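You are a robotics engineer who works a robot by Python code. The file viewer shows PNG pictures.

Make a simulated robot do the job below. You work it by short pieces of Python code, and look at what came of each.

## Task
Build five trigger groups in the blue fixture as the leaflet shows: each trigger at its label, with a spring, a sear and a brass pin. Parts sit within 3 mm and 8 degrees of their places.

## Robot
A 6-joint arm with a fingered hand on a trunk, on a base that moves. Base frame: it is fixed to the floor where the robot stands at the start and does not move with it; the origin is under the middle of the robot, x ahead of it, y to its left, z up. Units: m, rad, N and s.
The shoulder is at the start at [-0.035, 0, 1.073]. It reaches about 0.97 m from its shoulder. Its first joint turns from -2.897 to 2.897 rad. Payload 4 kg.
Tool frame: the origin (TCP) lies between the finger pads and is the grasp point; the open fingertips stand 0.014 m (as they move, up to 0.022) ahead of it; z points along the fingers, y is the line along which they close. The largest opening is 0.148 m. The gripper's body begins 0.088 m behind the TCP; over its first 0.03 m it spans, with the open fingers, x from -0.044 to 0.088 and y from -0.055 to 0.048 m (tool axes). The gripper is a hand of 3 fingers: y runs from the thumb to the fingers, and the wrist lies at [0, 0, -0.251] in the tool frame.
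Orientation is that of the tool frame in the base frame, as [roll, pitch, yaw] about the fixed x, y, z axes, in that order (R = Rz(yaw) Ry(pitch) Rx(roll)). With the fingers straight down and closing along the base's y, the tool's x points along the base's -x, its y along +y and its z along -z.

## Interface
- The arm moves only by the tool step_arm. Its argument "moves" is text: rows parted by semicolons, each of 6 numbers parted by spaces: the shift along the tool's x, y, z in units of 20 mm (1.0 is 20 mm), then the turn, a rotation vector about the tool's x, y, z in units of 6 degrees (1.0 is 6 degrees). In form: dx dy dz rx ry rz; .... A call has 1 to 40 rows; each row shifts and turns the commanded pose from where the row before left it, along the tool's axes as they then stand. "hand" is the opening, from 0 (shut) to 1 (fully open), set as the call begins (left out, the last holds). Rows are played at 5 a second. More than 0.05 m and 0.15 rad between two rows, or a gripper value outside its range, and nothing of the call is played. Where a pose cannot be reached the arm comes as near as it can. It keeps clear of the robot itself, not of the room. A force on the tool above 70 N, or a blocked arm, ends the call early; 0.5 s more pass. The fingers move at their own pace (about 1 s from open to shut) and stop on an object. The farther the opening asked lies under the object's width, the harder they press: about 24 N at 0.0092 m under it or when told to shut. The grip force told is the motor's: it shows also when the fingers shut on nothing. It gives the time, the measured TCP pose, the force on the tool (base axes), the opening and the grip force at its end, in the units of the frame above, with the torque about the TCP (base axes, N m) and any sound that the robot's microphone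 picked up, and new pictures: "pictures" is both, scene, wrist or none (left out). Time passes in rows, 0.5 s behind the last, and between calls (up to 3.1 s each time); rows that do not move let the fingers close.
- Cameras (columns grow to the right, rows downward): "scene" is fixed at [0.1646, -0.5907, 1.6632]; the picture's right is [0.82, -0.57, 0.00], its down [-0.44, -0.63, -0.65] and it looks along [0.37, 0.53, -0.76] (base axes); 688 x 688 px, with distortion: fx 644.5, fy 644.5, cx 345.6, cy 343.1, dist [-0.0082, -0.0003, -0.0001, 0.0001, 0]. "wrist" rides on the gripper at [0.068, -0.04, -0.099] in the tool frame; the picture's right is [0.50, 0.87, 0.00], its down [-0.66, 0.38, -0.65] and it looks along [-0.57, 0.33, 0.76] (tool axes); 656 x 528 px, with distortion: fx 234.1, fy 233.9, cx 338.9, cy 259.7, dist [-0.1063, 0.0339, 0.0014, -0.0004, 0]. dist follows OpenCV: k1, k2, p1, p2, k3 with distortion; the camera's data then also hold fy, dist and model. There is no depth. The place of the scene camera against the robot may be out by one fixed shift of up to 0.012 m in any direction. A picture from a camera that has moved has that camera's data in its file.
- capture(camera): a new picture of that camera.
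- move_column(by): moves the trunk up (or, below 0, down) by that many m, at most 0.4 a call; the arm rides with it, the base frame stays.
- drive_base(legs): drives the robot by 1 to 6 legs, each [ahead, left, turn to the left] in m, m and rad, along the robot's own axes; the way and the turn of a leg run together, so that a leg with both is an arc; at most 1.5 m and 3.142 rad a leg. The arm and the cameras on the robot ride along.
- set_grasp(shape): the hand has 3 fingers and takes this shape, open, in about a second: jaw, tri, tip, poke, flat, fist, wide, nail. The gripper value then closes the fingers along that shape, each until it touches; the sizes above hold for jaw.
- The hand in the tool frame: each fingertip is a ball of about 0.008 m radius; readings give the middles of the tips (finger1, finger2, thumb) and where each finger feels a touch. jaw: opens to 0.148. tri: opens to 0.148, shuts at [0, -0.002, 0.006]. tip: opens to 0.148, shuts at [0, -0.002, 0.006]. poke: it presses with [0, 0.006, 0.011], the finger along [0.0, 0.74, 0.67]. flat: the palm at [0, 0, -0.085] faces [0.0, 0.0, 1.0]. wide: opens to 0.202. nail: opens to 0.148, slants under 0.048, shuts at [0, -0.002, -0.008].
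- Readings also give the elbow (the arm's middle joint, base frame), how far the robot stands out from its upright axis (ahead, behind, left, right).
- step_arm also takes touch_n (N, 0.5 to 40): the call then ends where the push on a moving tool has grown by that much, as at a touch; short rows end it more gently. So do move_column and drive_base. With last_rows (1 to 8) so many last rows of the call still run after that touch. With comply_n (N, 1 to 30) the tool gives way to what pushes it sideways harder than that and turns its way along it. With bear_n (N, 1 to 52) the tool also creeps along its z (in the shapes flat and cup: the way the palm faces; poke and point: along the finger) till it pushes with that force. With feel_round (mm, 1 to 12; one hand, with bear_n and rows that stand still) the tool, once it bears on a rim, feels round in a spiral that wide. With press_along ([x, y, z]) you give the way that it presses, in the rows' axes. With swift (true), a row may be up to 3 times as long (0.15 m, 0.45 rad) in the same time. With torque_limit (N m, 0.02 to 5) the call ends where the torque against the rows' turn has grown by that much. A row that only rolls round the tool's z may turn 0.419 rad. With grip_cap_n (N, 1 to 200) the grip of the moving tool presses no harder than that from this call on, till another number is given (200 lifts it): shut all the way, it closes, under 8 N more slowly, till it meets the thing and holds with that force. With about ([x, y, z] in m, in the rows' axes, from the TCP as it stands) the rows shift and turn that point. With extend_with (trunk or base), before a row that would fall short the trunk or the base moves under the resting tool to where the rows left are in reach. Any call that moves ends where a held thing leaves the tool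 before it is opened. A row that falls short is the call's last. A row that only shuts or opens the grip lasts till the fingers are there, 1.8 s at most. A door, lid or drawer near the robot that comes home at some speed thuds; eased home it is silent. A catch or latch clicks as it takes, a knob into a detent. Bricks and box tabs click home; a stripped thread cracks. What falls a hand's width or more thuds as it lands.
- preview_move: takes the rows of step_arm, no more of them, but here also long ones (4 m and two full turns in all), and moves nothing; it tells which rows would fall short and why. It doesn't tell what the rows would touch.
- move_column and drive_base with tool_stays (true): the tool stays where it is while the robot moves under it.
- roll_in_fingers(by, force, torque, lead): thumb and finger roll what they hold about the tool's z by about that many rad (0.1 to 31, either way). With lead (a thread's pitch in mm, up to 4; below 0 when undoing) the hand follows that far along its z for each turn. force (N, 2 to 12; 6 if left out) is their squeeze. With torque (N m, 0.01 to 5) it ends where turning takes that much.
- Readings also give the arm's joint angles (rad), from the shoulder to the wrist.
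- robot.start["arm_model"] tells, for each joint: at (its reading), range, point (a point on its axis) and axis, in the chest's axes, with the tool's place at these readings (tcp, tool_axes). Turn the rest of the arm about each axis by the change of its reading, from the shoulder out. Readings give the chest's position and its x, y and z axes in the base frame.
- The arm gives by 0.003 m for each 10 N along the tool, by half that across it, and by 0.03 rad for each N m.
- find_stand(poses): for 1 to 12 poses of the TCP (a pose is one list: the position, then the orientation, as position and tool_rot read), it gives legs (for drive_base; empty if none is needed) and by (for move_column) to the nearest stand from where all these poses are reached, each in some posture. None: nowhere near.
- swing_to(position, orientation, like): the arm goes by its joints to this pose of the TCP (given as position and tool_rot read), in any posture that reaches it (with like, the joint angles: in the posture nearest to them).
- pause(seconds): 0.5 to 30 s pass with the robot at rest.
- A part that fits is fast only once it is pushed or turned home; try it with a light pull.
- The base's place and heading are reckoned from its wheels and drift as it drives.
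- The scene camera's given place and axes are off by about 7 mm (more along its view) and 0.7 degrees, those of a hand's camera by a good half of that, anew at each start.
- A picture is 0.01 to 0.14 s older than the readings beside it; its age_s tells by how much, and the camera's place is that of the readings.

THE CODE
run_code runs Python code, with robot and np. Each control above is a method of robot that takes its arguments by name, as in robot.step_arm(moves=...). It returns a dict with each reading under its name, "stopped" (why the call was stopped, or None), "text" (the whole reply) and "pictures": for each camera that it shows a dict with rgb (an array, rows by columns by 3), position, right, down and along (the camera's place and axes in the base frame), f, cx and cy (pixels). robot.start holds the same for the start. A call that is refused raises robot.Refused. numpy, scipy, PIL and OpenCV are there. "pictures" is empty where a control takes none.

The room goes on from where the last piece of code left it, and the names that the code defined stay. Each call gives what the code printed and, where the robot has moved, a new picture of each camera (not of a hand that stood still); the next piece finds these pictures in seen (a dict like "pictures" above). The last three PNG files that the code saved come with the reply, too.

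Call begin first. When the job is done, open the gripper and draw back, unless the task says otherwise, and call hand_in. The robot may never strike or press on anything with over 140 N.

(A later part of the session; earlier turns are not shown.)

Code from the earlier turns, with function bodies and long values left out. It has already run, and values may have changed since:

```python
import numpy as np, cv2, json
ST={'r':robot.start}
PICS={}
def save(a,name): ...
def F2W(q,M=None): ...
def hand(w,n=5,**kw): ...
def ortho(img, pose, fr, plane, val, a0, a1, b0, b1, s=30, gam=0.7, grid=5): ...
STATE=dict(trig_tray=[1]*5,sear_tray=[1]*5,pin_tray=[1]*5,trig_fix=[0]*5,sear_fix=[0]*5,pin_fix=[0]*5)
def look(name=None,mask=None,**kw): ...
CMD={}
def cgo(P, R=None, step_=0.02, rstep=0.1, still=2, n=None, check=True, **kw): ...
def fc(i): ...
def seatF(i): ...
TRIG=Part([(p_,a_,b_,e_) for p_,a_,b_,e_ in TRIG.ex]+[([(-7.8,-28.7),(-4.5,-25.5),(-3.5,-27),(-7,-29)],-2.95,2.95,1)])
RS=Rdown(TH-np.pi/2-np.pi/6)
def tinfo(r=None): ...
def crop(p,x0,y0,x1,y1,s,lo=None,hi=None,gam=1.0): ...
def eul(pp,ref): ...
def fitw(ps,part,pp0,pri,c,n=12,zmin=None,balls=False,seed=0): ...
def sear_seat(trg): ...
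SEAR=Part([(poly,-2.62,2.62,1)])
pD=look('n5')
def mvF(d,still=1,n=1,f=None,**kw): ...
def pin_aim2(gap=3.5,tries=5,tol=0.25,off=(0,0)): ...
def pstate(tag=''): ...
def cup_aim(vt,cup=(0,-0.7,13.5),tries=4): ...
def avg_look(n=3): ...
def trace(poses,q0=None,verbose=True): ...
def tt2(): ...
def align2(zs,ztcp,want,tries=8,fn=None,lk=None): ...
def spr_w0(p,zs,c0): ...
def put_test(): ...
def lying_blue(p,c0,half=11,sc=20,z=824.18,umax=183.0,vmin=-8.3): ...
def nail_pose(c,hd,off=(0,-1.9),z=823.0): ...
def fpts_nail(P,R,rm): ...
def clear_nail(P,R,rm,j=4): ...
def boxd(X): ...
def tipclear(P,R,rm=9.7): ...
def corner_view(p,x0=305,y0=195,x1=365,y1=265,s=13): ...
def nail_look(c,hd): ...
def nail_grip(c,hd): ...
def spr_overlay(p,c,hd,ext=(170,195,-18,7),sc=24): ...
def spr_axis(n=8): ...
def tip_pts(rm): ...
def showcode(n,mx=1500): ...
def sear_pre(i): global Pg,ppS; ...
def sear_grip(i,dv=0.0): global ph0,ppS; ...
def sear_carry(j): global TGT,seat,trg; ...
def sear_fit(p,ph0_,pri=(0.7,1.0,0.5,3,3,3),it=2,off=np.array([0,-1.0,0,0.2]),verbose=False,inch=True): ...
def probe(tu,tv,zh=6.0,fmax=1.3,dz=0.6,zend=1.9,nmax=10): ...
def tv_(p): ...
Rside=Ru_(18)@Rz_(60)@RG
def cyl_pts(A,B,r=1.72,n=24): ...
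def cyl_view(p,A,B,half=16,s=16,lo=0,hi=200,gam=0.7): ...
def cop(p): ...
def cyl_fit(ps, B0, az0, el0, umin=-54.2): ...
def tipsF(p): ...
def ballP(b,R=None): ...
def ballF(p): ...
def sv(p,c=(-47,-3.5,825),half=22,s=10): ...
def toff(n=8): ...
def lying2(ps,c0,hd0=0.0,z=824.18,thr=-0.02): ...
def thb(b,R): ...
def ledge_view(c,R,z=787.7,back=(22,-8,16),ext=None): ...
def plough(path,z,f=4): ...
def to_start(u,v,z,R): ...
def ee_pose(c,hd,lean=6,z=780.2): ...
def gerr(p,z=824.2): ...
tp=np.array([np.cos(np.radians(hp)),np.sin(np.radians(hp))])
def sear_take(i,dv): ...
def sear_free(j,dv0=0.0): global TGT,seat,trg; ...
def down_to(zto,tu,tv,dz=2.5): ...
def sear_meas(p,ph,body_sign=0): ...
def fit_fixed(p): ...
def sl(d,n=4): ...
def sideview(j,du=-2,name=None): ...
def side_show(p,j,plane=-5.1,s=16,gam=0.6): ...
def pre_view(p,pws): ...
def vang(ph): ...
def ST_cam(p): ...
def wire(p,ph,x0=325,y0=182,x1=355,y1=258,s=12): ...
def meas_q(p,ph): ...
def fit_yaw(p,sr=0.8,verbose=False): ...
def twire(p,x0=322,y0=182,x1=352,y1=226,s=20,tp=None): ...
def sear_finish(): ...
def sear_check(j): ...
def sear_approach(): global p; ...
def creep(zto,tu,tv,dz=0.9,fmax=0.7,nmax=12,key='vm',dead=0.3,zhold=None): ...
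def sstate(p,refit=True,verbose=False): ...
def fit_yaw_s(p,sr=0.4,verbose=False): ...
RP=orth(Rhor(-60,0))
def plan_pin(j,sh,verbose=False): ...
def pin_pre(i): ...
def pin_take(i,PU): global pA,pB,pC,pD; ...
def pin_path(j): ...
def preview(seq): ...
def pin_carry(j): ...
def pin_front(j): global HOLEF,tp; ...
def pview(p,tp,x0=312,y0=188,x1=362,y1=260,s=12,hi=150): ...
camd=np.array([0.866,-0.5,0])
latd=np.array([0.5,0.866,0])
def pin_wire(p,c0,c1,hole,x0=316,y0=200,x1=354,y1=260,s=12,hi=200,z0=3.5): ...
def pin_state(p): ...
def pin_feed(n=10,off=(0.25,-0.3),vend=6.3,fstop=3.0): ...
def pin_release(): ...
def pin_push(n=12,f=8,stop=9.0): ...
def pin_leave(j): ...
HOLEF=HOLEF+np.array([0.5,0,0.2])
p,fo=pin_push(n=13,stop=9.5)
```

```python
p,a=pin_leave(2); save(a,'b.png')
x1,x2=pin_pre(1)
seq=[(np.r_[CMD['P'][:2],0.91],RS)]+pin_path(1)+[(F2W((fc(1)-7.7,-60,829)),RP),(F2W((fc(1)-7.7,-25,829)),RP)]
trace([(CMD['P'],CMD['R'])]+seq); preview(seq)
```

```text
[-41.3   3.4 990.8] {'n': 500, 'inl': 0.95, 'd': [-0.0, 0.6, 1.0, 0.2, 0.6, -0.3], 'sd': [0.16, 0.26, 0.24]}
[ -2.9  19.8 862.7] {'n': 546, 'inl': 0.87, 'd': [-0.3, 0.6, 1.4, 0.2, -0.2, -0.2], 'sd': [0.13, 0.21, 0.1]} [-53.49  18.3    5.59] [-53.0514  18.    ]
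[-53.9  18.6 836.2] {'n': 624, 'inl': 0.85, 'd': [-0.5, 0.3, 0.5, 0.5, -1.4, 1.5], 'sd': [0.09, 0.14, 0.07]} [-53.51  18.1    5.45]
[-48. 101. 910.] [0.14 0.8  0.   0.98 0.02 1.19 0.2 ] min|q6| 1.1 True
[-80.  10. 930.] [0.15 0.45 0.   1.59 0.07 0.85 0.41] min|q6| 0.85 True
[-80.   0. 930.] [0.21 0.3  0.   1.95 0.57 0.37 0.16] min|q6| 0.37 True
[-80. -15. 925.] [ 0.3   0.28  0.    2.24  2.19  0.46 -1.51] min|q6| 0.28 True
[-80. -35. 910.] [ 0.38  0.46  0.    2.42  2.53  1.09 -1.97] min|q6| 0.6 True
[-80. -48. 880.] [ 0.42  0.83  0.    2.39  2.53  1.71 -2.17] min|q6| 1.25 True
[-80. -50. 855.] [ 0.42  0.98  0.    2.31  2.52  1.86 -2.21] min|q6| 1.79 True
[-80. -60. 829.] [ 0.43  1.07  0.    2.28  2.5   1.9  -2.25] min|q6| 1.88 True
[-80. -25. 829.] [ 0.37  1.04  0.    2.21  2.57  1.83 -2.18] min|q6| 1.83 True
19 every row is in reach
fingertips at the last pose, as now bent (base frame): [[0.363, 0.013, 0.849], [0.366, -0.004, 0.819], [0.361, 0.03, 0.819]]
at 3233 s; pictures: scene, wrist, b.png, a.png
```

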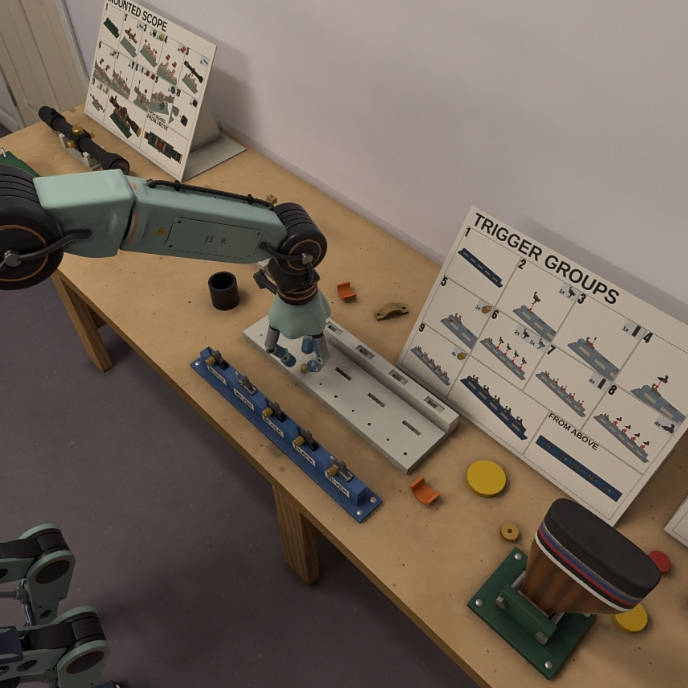

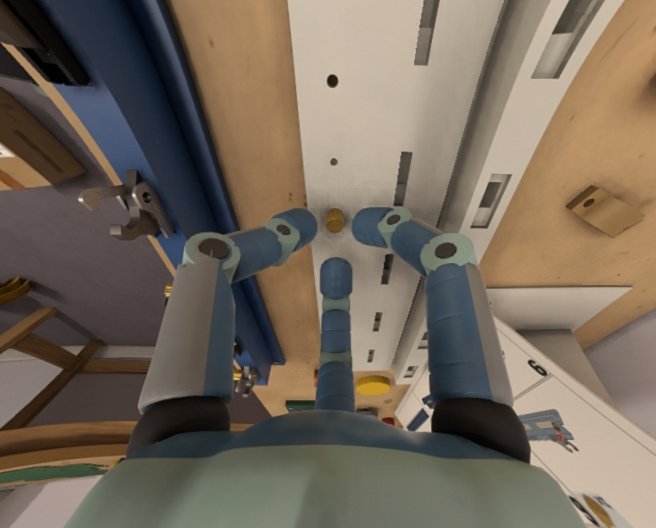

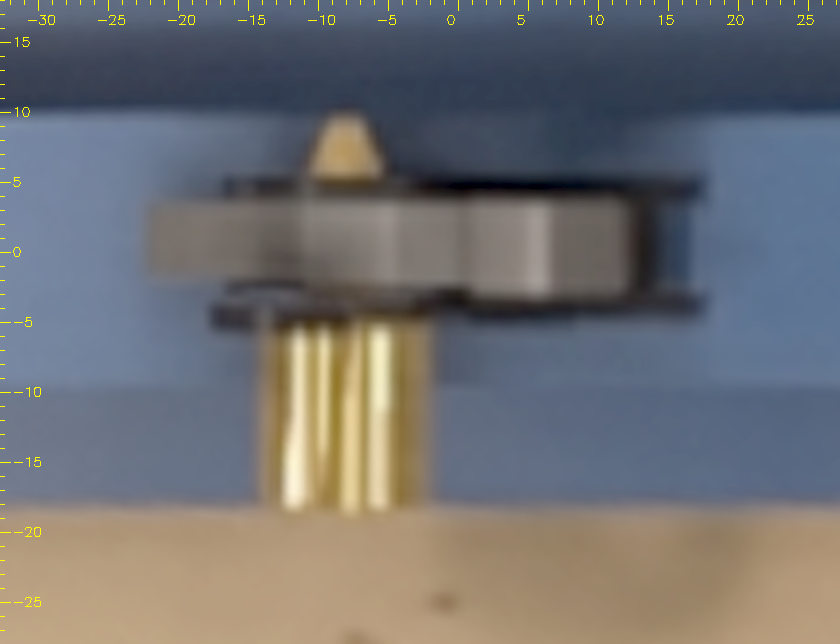

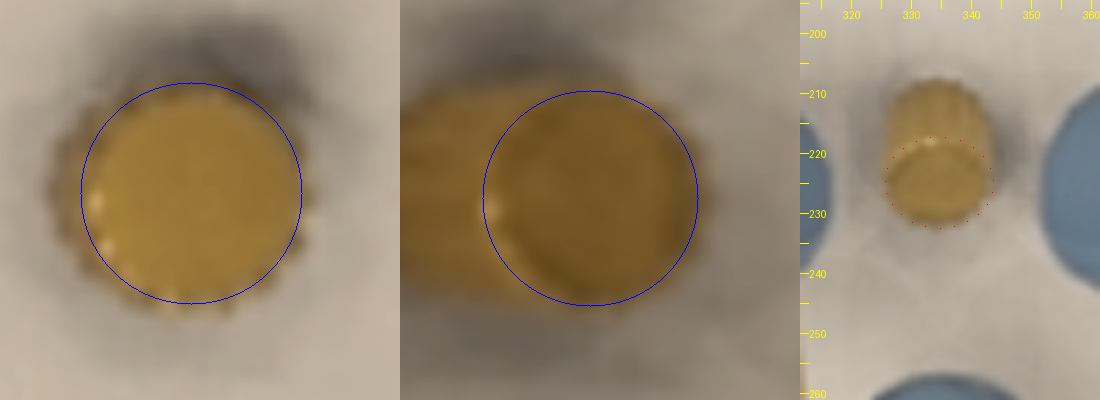

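```python
pin_take(1,(-53.25,18.05))
```

```text
e [ 0.2  -0.09  0.04] [ 4.8 -4.  -2.2] 0.84 [0.13, 0.37, -0.26]
[-53.06  17.95 813.25] t 3236.8 r [19.6 19.5 19.2] w 23.1 gf 0.2 touch None
t 3238.6 r [11.5 12.7 10.9] w 7.0 gf 4.4 touch [[4.6, 3.0, 6.0], [-5.6, 4.2, 5.3], [0.4, -6.1, 5.7]]
[-53.45  17.93 813.12]
True t 3239.6 r [11.5 12.7 10.9] w 7.1 gf 5.3 touch [[4.9, 2.3, 6.6], [-6.2, 3.8, 5.4], [0.3, -6.5, 5.9]]
True t 3240.9 r [11.5 12.7 10.9] w 7.1 gf 4.9 touch [[5.5, 4.6, 5.9], [-6.6, 4.4, 6.3], [-1.2, -5.3, 6.2]]
t 3242.0 r [11.5 12.7 10.9] w 7.1 gf 5.0 touch [[4.6, 4.4, 6.2], [-7.1, 4.4, 6.8], [-1.0, -4.4, 5.8]]
at 3242 s; pictures: scene, wrist, a.png
```

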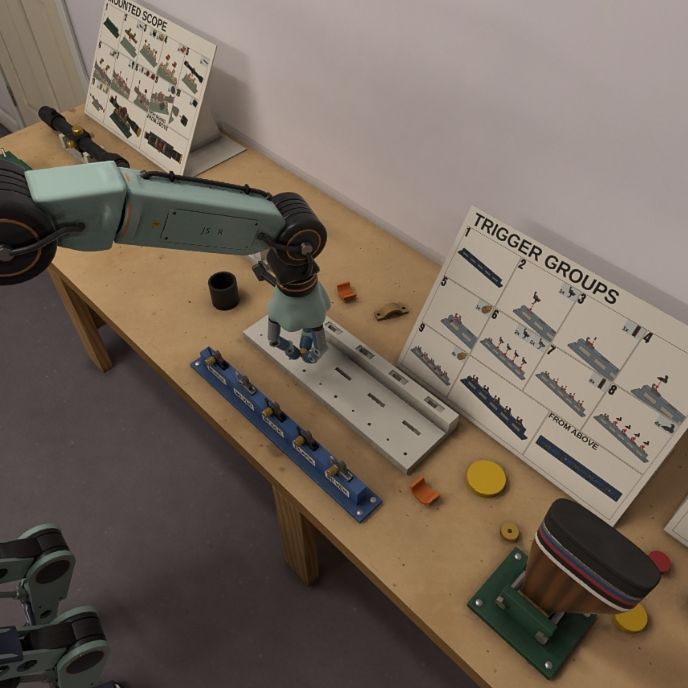

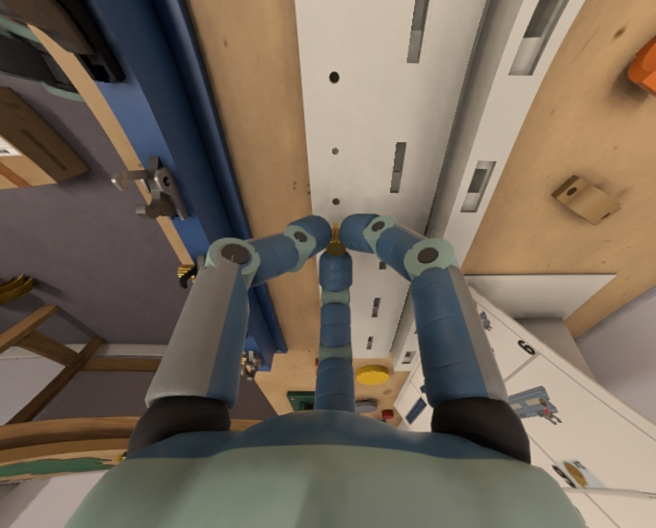

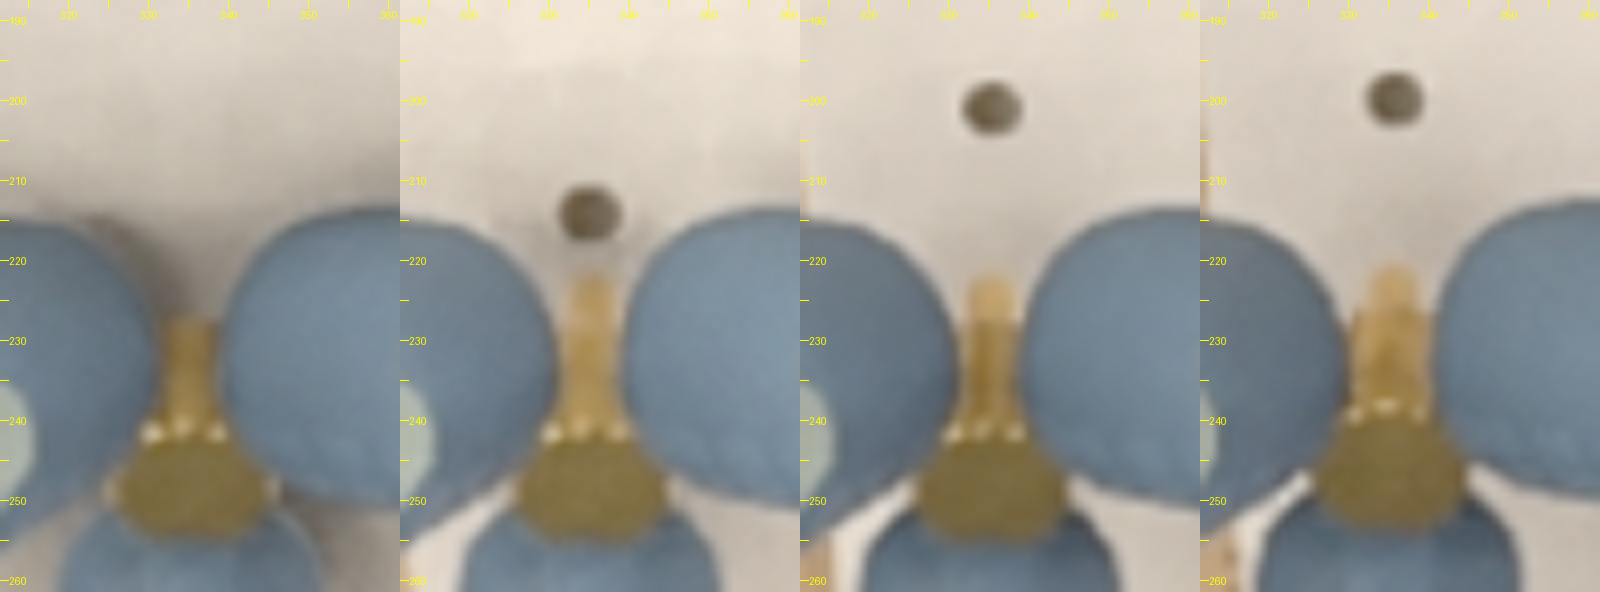

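```python
PINT=np.array([0,0,27.6])
p=pin_carry(1); p=pin_front(1)
save(np.hstack([crop(p,316,200,354,260,12,gam=0.6,lo=0,hi=200),pin_wire(p,(0,0),(0,0),HOLEF,hi=200,z0=3.6),pin_wire(pD,(0,0),(0,0),None,hi=230,z0=3.6)]),'a.png'); save(pview(p,tp,hi=200),'b.png')
```

```text
[-78.83 -52.12 853.13] {'n': 688, 'inl': 0.91, 'd': [-0.8, 2.2, -0.3, -0.3, -1.4, -0.1], 'sd': [0.16, 0.14, 0.15]} [ 4.1 -1.2 -7. ] t 3253.4 r [11.7 12.4 10.9] w 7.2 gf 3.4 touch [[4.0, 4.0, 5.7], [-5.6, 2.8, 6.6], [0.2, -5.5, 5.8]] [0.414, 0.988, 0.0, 2.307, 2.525, 1.868, -2.215]
[-80.64 -47.02 829.15] {'n': 570, 'inl': 0.91, 'd': [-0.4, 1.2, -0.2, 0.2, -2.2, -0.5], 'sd': [0.15, 0.13, 0.12]} [ 4.1 -0.7 -5.4] t 3254.9 r [11.7 12.4 10.9] w 7.1 gf 3.6 touch [[3.7, 4.1, 6.1], [-6.0, 2.6, 6.3], [0.3, -4.7, 5.7]]
{'d': array([-0.92,  0.05,  0.03, -0.02, -0.03, -0.08]), 'sd': array([0.19, 0.24, 0.15, 0.39, 0.37, 0.58]), 'sc': 101.7, 'n': 271, 'inl': 0.49} [-79.89  -4.7  829.11] nominal [-79.32  -4.77 829.01] [-0.2  0.4  0.1]
tip [-80.5  -19.42 829.26] HOLEF [-79.94  -4.7  829.16]
at 3255 s; pictures: scene, wrist, a.png, b.png
```

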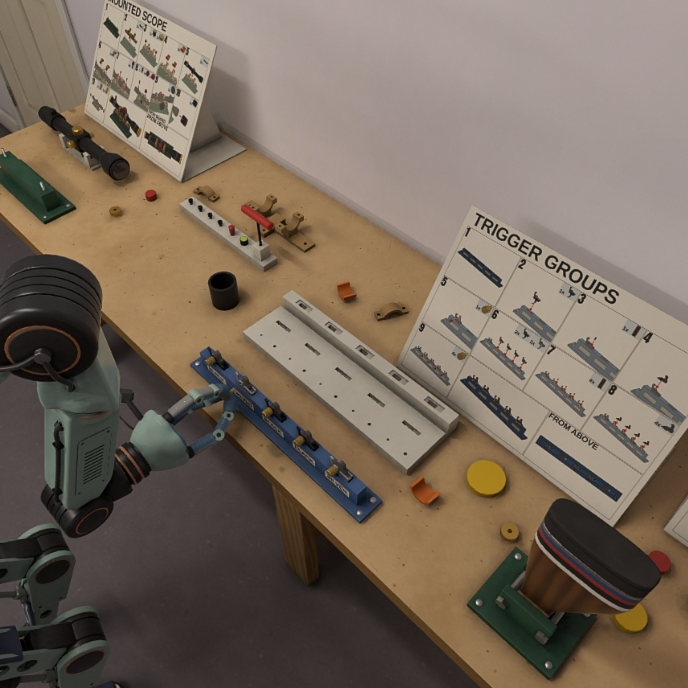

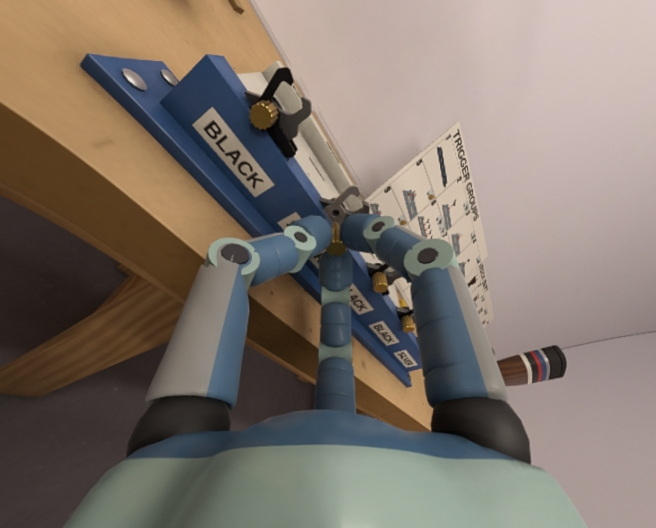

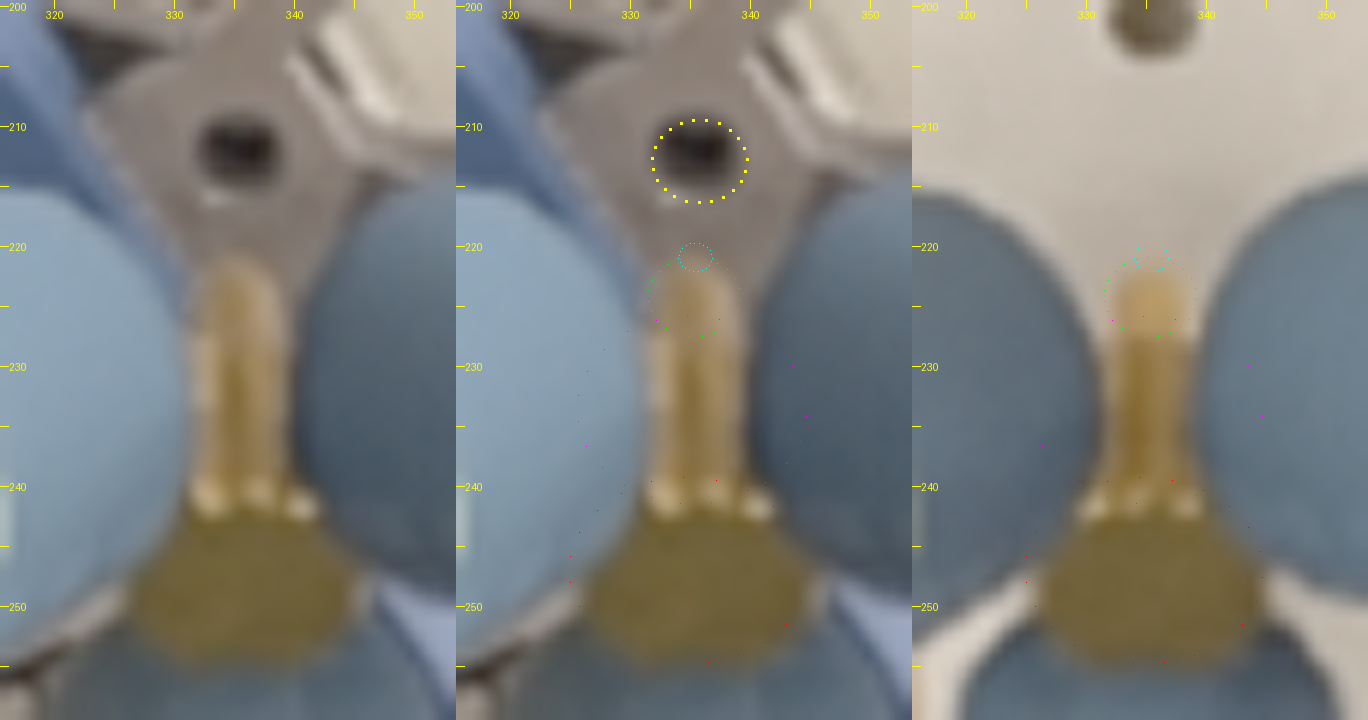

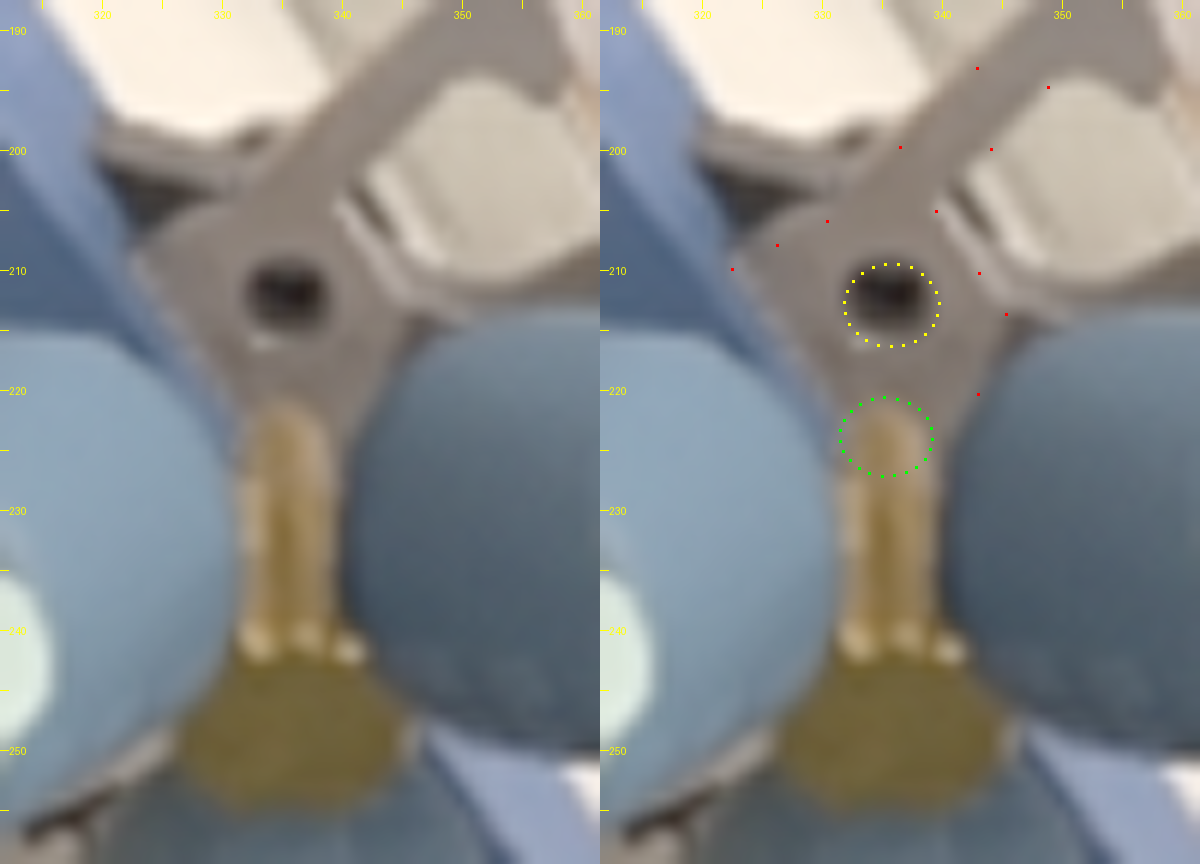

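```python
PINT=-0.7*camd+0.05*latd+np.array([0,0,27.6]); HOLEF=np.array([-80.08,-4.9,829.1])
p,e=pin_aim2(6.0,off=(0.25,-0.3),tol=0.35); p=avg_look(2); print(pin_state(p).round(2),p['q'])
save(np.hstack([crop(p,316,200,354,260,12,gam=0.6,lo=0,hi=200),pin_wire(p,(-0.6,0),(-0.7,0.05),HOLEF,hi=200,z0=3.6)]),'b.png')
p,x,fo=pin_feed(n=11,vend=5.8)
```

```text
aimed [-0.3   0.17 -0.3 ]
[ 0.55 -6.17  0.01] {'n': 563, 'inl': 0.91, 'd': [-0.2, 1.9, 0.1, 0.4, -1.5, -0.3], 'sd': [0.14, 0.12, 0.11]}
free tip-hole [-0.2  -5.63 -0.01] F [ 0.05 -0.06 -0.29] w 0.0071 [0.006  0.0063 0.0065]
free tip-hole [-0.25 -4.19 -0.06] F [-0.38 -0.07 -0.22] w 0.0062 [0.0056 0.0059 0.0062]
free tip-hole [ 0.79 -3.04  0.34] F [-0.26  0.07  0.12] w 0.0062 [0.0061 0.0062 0.0058]
free tip-hole [ 0.84 -1.67  0.34] F [-0.02 -0.04 -0.21] w 0.0062 [0.006  0.0056 0.0065]
free tip-hole [ 0.71 -0.2  -0.59] F [-0.58  0.02  0.19] w 0.0073 [0.0055 0.0052 0.0064]
free tip-hole [ 0.63  0.85 -0.5 ] F [-0.1  -1.    0.21] w 0.0074 [0.006  0.005  0.0061]
free tip-hole [ 0.61  1.74 -0.35] F [-0.22 -1.55  0.01] w 0.0074 [0.0058 0.0046 0.0052]
free tip-hole [ 0.1   2.89 -0.32] F [ 0.08 -2.22 -0.02] w 0.0072 [0.0063 0.0053 0.0058]
free tip-hole [-0.51  4.73 -0.61] F [ 0.32 -1.43 -0.24] w 0.0066 [0.0055 0.0056 0.0063]
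free tip-hole [-0.05  5.75 -0.46] F [ 0.47 -2.92  0.82] w 0.008 [0.0064 0.004  0.0056]
free tip-hole [0.34 6.39 0.46] F [ 0.27 -3.53 -0.28] w 0.0074 [0.006  0.0047 0.0073]
t 3275.8 r [11.3 11.9  9.4] w 7.4 gf 4.9 touch [[4.4, 4.5, 6.0], [-5.4, 3.5, 4.7], [0.4, -5.2, 7.3]] TCP [-80.52 -26.11 829.74]
at 3276 s; pictures: scene, wrist, b.png, a.png
```

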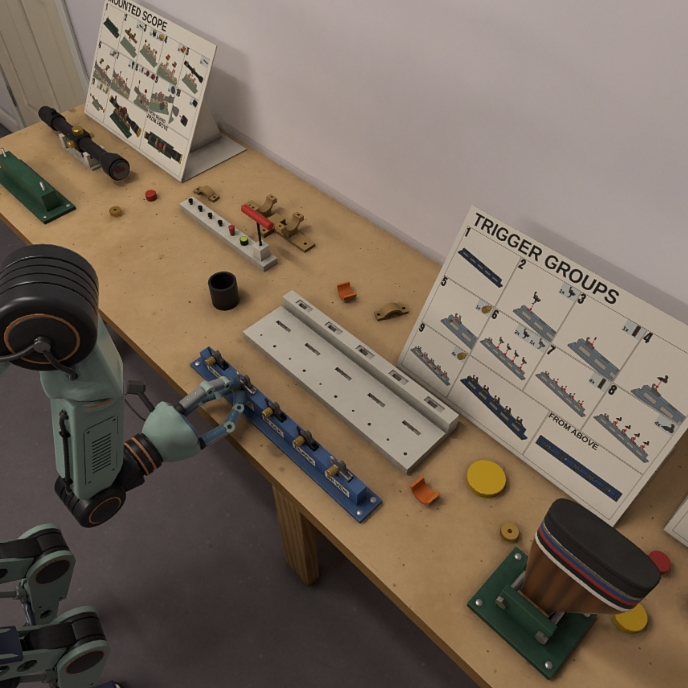

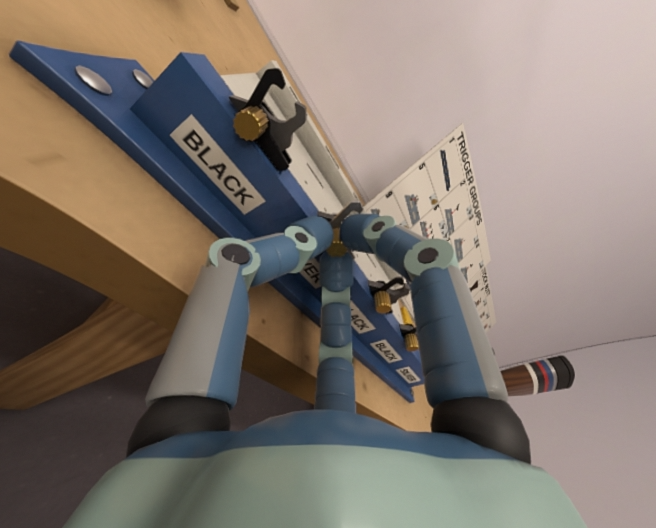

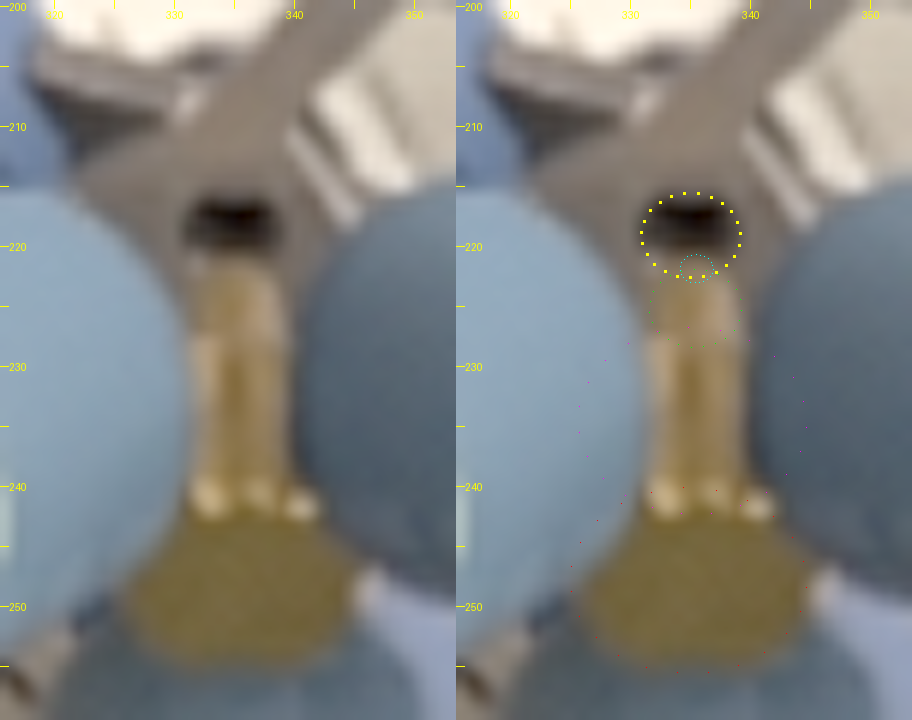

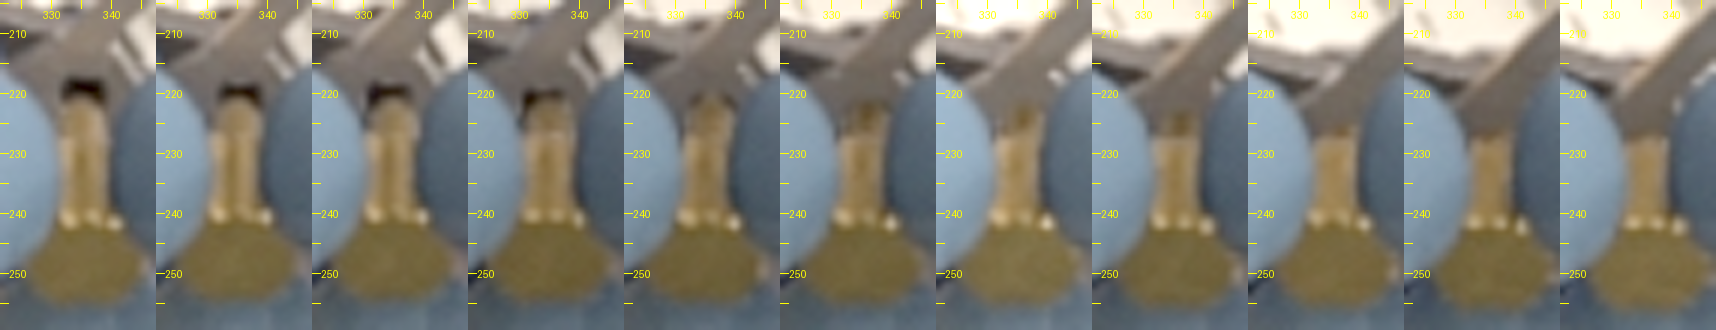

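```python
mvF((0,-0.7,-0.3),still=2); p1=pstate('eased')
hand(0.068,4); print(tinfo(),ST['r']['stopped']); hand(0.10,4); print(tinfo(),ST['r']['stopped']); p2=pstate('open')
mvF((0,-6,0),n=3,still=1); p3=look(); mvF((0,-15,0),n=3,still=2); p4=pstate('back')
save(np.hstack([crop(q,305,180,365,265,6,gam=0.6,lo=0,hi=200) for q in (p1,p2,p3,p4)]),'a.png')
```

```text
eased TCP [-80.55 -26.19 829.72] tip-hole [0.31 6.31 0.43] F [ 0.11 -3.42 -0.01] w 0.0074 touch [[0.0049, 0.0049, 0.0062], [-0.0063, 0.0035, 0.0054], [-0.0004, -0.0058, 0.0073]]
t 3278.5 r [13.3 14.1 12.2] w 10.5 gf 0.1 touch [[4.3, 3.5, 6.9], [-10.6, 3.8, 12.2], [-2.0, -10.3, 11.1]] None
t 3279.7 r [15.3 16.  14.2] w 16.2 gf 0.1 touch [None, None, [-2.4, -16.6, 13.9]] None
open TCP [-80.32 -25.88 829.86] tip-hole [0.53 6.62 0.57] F [ 0.45 -2.82  0.28] w 0.0163 touch [None, None, [-0.0032, -0.0158, 0.0148]]
back TCP [-81.16 -45.59 828.88] tip-hole [ -0.27 -13.09  -0.41] F [ 0.44 -0.21  0.28] w 0.0159 touch None
at 3284 s; pictures: scene, wrist, a.png
```

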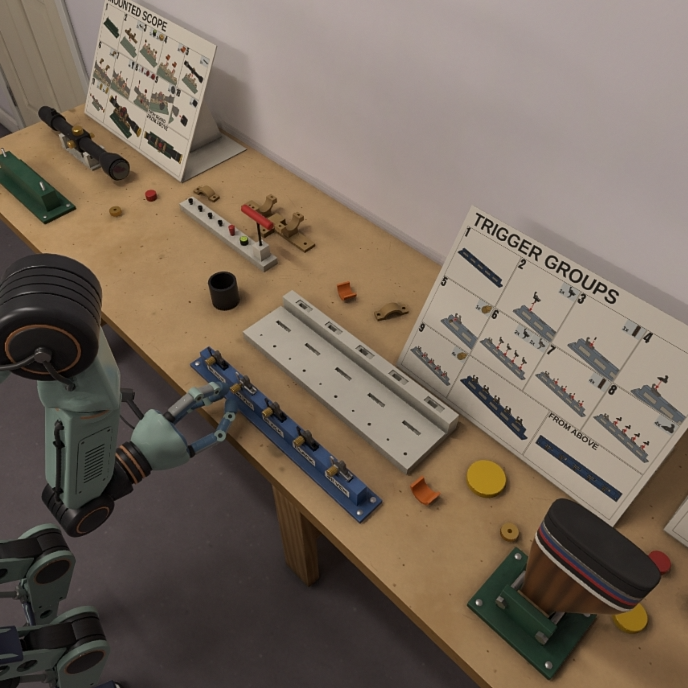

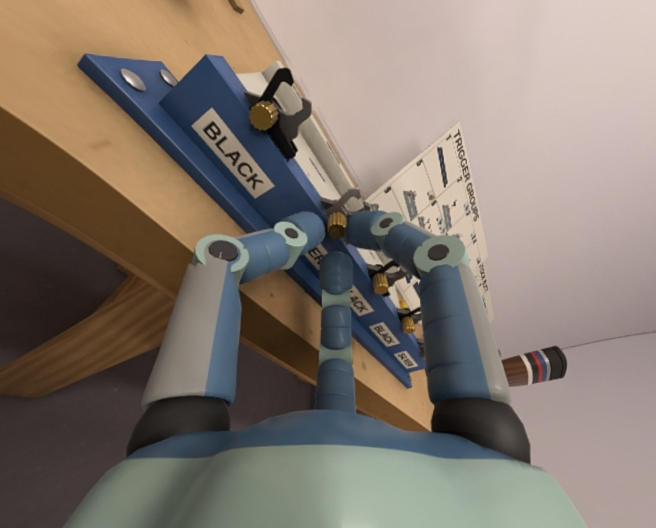

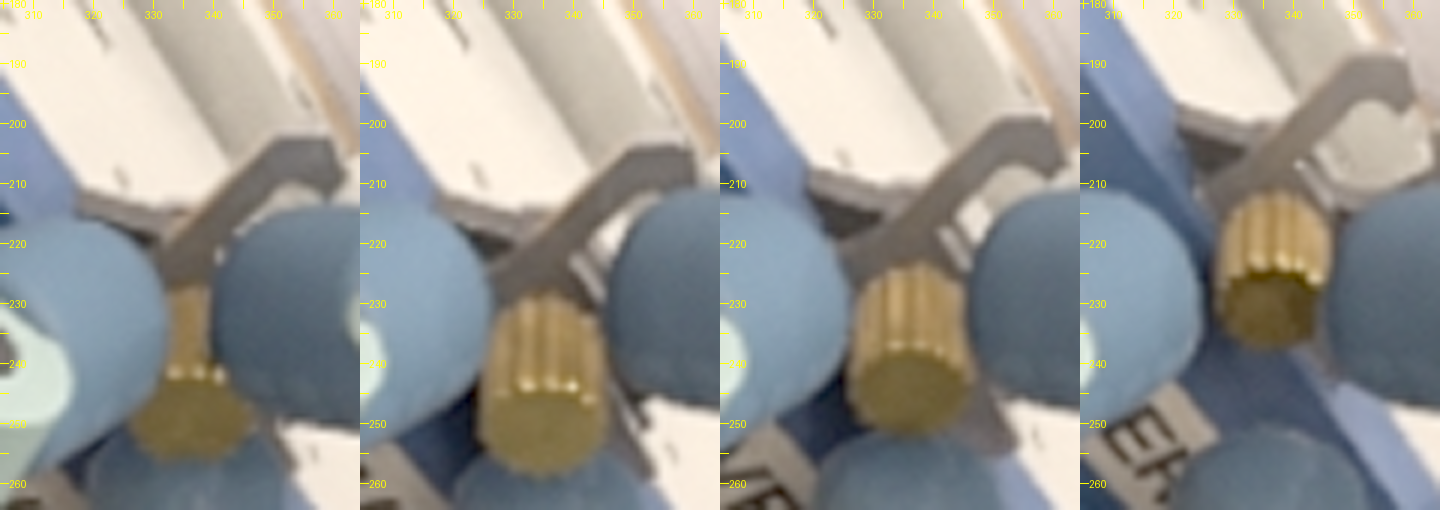

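```python
hand(0.0,6,grip_cap_n=12); print(tinfo())
HOLEF=HOLEF+np.array([0.5,0,0.2])
cup_aim(-42.5)
p,fo=pin_push(n=13,stop=9.5)
save(crop(p,300,165,380,265,7,gam=0.6,lo=0,hi=200),'a.png')
```

```text
t 3286.0 r [6.8 7.5 4.6] w 0.0 gf 11.8 touch None
aim [-0.23  0.04  0.22]
free cup-hole [  0.28 -22.83  -1.01] TCPv -41.23 F [ 0.13 -0.32 -0.07] w 0.0 None
free cup-hole [  0.38 -22.    -0.46] TCPv -40.4 F [ 0.14 -0.32 -0.41] w 0.0 None
free cup-hole [  0.36 -21.49  -0.2 ] TCPv -39.89 F [ 0.06 -2.13  0.57] w 0.0 None
free cup-hole [ -0.05 -20.63   0.26] TCPv -39.03 F [-0.07 -3.71  0.89] w 0.0 None
free cup-hole [  0.14 -19.82  -0.24] TCPv -38.22 F [ 0.08 -4.79  1.38] w 0.0 None
free cup-hole [  0.24 -19.44  -0.53] TCPv -37.84 F [-0.3  -6.38  2.44] w 0.0 None
free cup-hole [  0.11 -16.72  -0.19] TCPv -35.13 F [-0.18 -4.83  1.7 ] w 0.0 None
!! HEARD snap 3302.9

free cup-hole [  0.15 -16.05  -0.1 ] TCPv -34.46 F [-0.23 -5.25  1.59] w 0.0 None
free cup-hole [  0.15 -15.12  -0.31] TCPv -33.53 F [ 0.06 -6.    2.44] w 0.0 None
free cup-hole [ -0.44 -15.02   0.35] TCPv -33.43 F [ 0.83 -8.32  2.05] w 0.0 None
free cup-hole [ -0.25 -14.93   0.23] TCPv -33.34 F [  0.77 -13.15   3.77] w 0.0 [[0.0024, 0.0026, 0.0093], None, None]
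at 3309 s; pictures: scene, wrist, a.png
```

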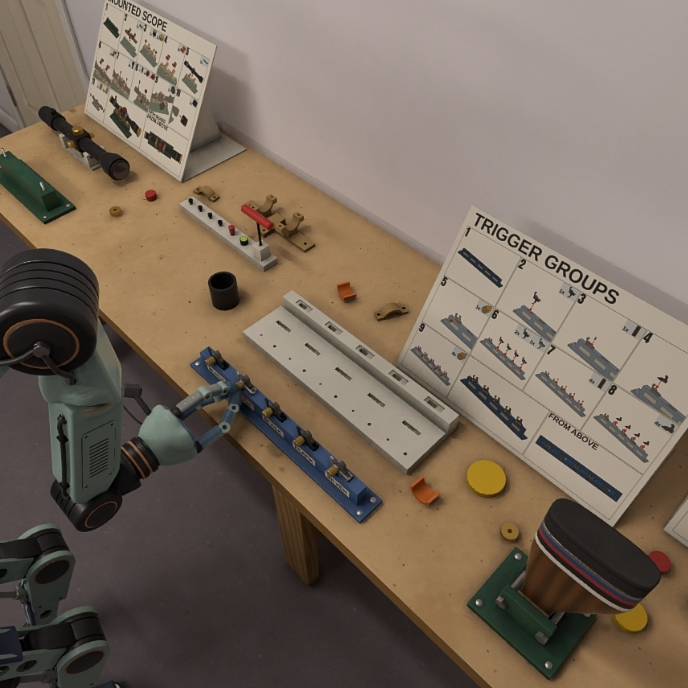

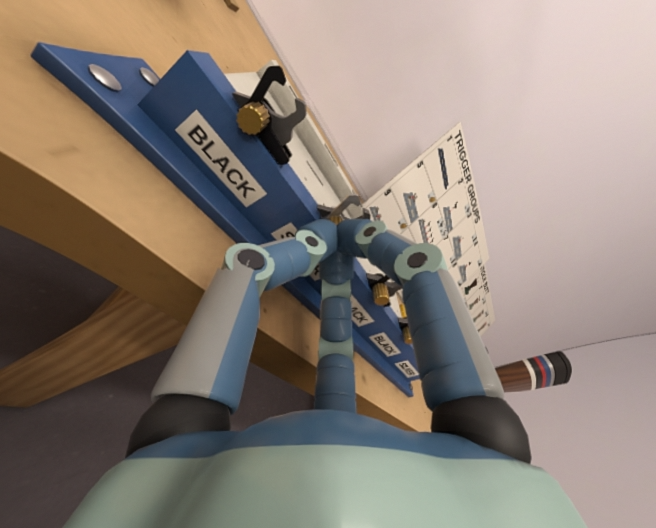

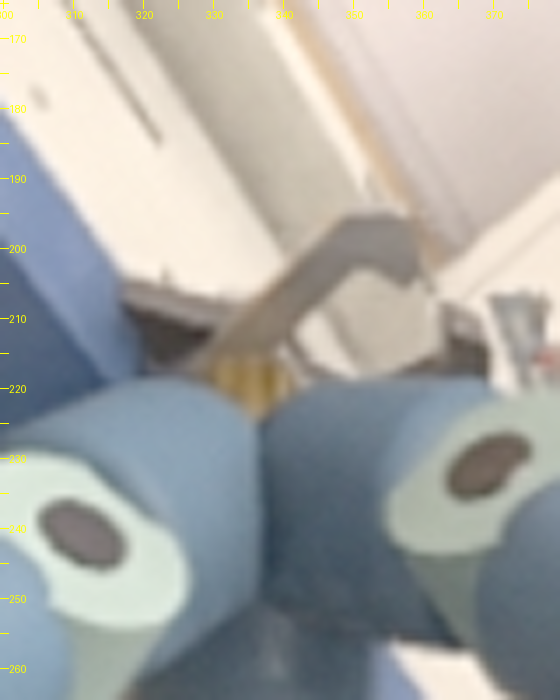

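```python
p,a=pin_leave(1)
cgo(F2W((fc(0)+40,0,890)),RS,still=2); p=avg_look(3); PICS['pin0_top']=p
hu=fc(0)-7.7; b=ortho(p['rgb'],p['pose'],F2W,'z',829,hu-25,hu+35,-28,18,14,0.6)
save(np.hstack([b,a]),'a.png'); print(STATE)
```

```text
[-112.3    2.2  990. ] {'n': 543, 'inl': 0.94, 'd': [-0.1, 0.8, 0.3, 0.8, -0.7, 0.6], 'sd': [0.15, 0.25, 0.24]}
{'trig_tray': [0, 0, 0, 0, 0], 'sear_tray': [0, 0, 0, 0, 0], 'pin_tray': [0, 0, 0, 0, 0], 'trig_fix': [1, 1, 1, 1, 1], 'sear_fix': [1, 1, 1, 1, 1], 'pin_fix': [1, 1, 1, 1, 1]}
at 3321 s; pictures: scene, wrist, a.png
```

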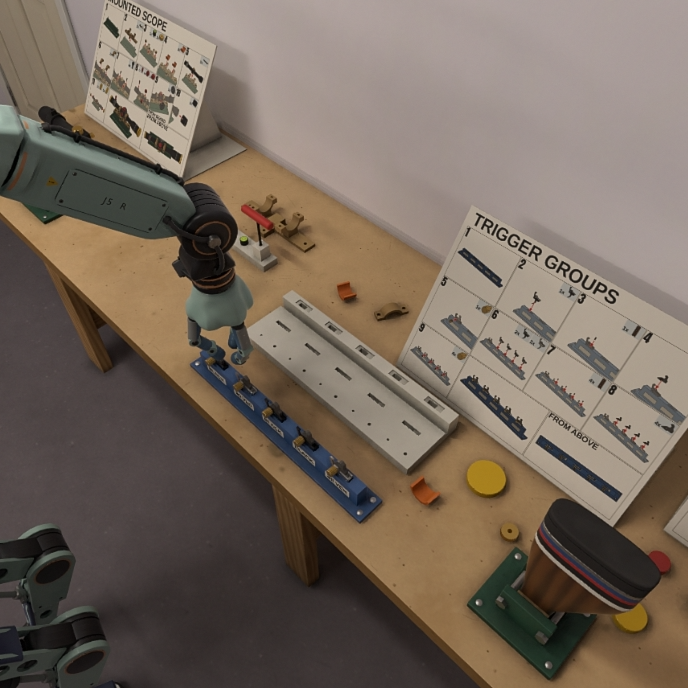

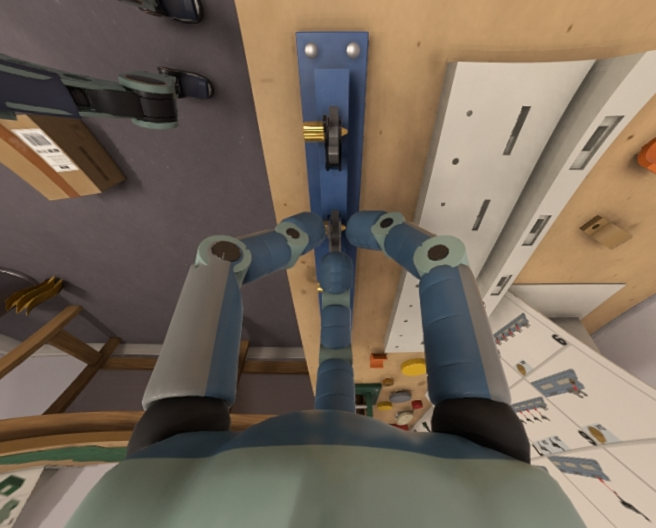

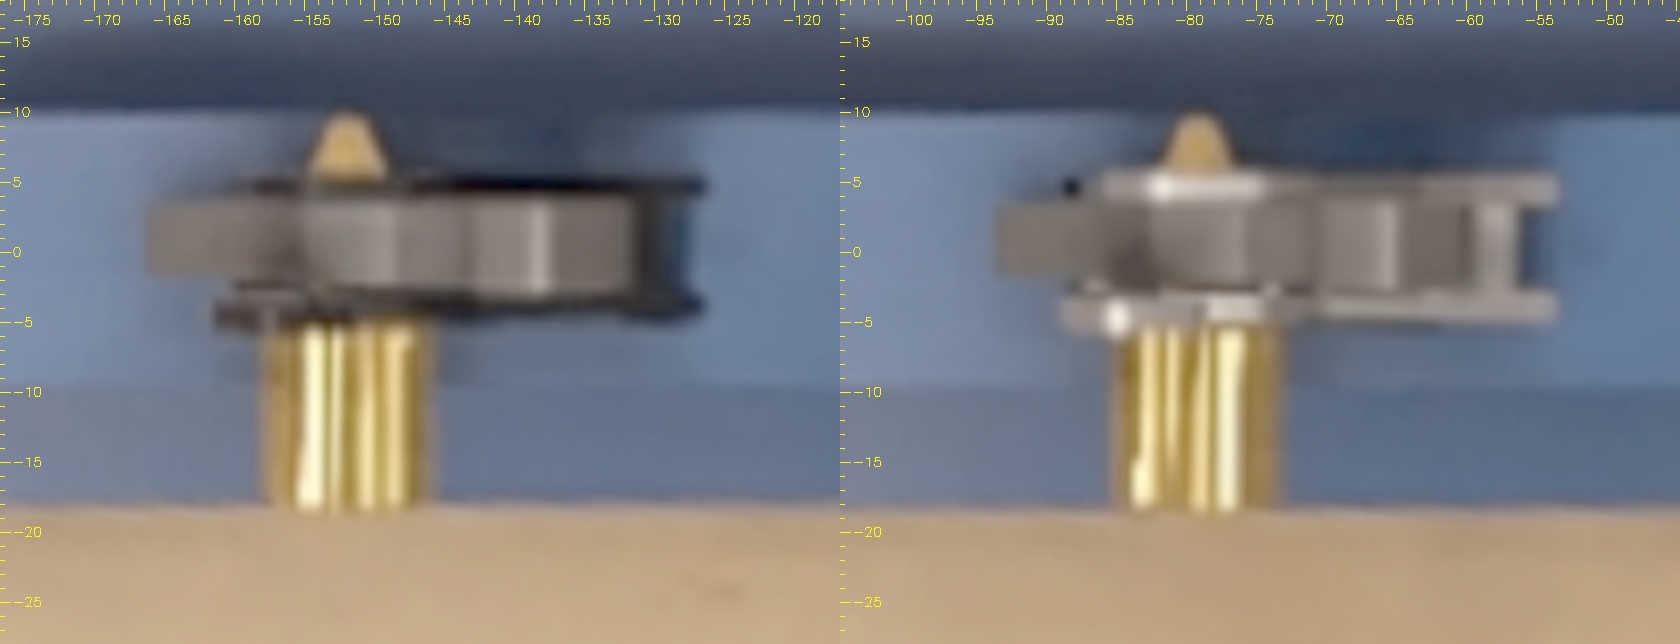

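```python
q,ok=trace([(CMD['P'],CMD['R']),(F2W((fc(0)-2,35,887)),Rside)]+[(F2W((fc(j)-2,35,887)),Rside) for j in range(1,5)])
assert ok
ims=[]
for j in range(5):
    p=sideview(j,name='fin%d'%j); s0=seatF(j); st=sear_seat(s0)
    pt,it_=fitw([p],TRIG,s0,(0.8,0.4,0.4,1.2,1.2,1.2),np.array([0,0,8.]),n=5,zmin=0.5)
    pp,inf=fitw([p],SEAR,st,(0.8,0.4,0.8,1,4,1),np.zeros(3),n=6)
    print(j,'trigger',(s0[0].T@(pt[1]-s0[1])*1000).round(2),eul(pt,s0).round(1),'| sear',(st[0].T@(pp[1]-st[1])*1000).round(2),eul(pp,st).round(1),p['q']['inl'])
    ims.append(ortho(p['rgb'],p['pose'],F2W,'v',-2.6,fc(j)-26,fc(j)+22,800,866,s=7,gam=0.5))
save(np.hstack(ims),'a.png')
```

```text
[-146.   35.  887.] [ 0.04  0.43  0.    1.82  0.18  0.42 -1.42] min|q6| 0.42 True
[-74.  35. 887.] [ 0.17  0.48  0.    1.74  0.3   0.48 -1.64] min|q6| 0.44 True
[ -2.  35. 887.] [ 0.3   0.54  0.    1.62  0.36  0.57 -1.8 ] min|q6| 0.51 True
[ 70.  35. 887.] [ 0.41  0.63  0.    1.45  0.39  0.67 -1.91] min|q6| 0.6 True
[142.  35. 887.] [ 0.51  0.75  0.    1.23  0.39  0.8  -1.97] min|q6| 0.71 True
0 trigger [-0.05  0.14  0.15] [-0.  -0.3 -0.2] | sear [-0.32  0.19  0.42] [-0.2 -0.6  0.4] 0.9
1 trigger [-0.03  0.17  0.26] [0.4 1.  0.2] | sear [0.21 0.21 0.62] [ 0.  -0.4  0.6] 0.89
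2 trigger [-0.18  0.21  0.19] [-0.1 -0.3 -0.1] | sear [-0.25  0.23  0.67] [-0.1 -0.4  0.7] 0.9
3 trigger [0.26 0.18 0.17] [ 0.1 -0.1 -0.1] | sear [-0.09  0.22  0.66] [-0.1 -0.1  0.6] 0.91
4 trigger [-0.68 -0.06  0.12] [-0.4  1.   0.3] | sear [-0.6   0.16  0.28] [-0.2  0.2  0.6] 0.92
at 3333 s; pictures: scene, wrist, a.png
```

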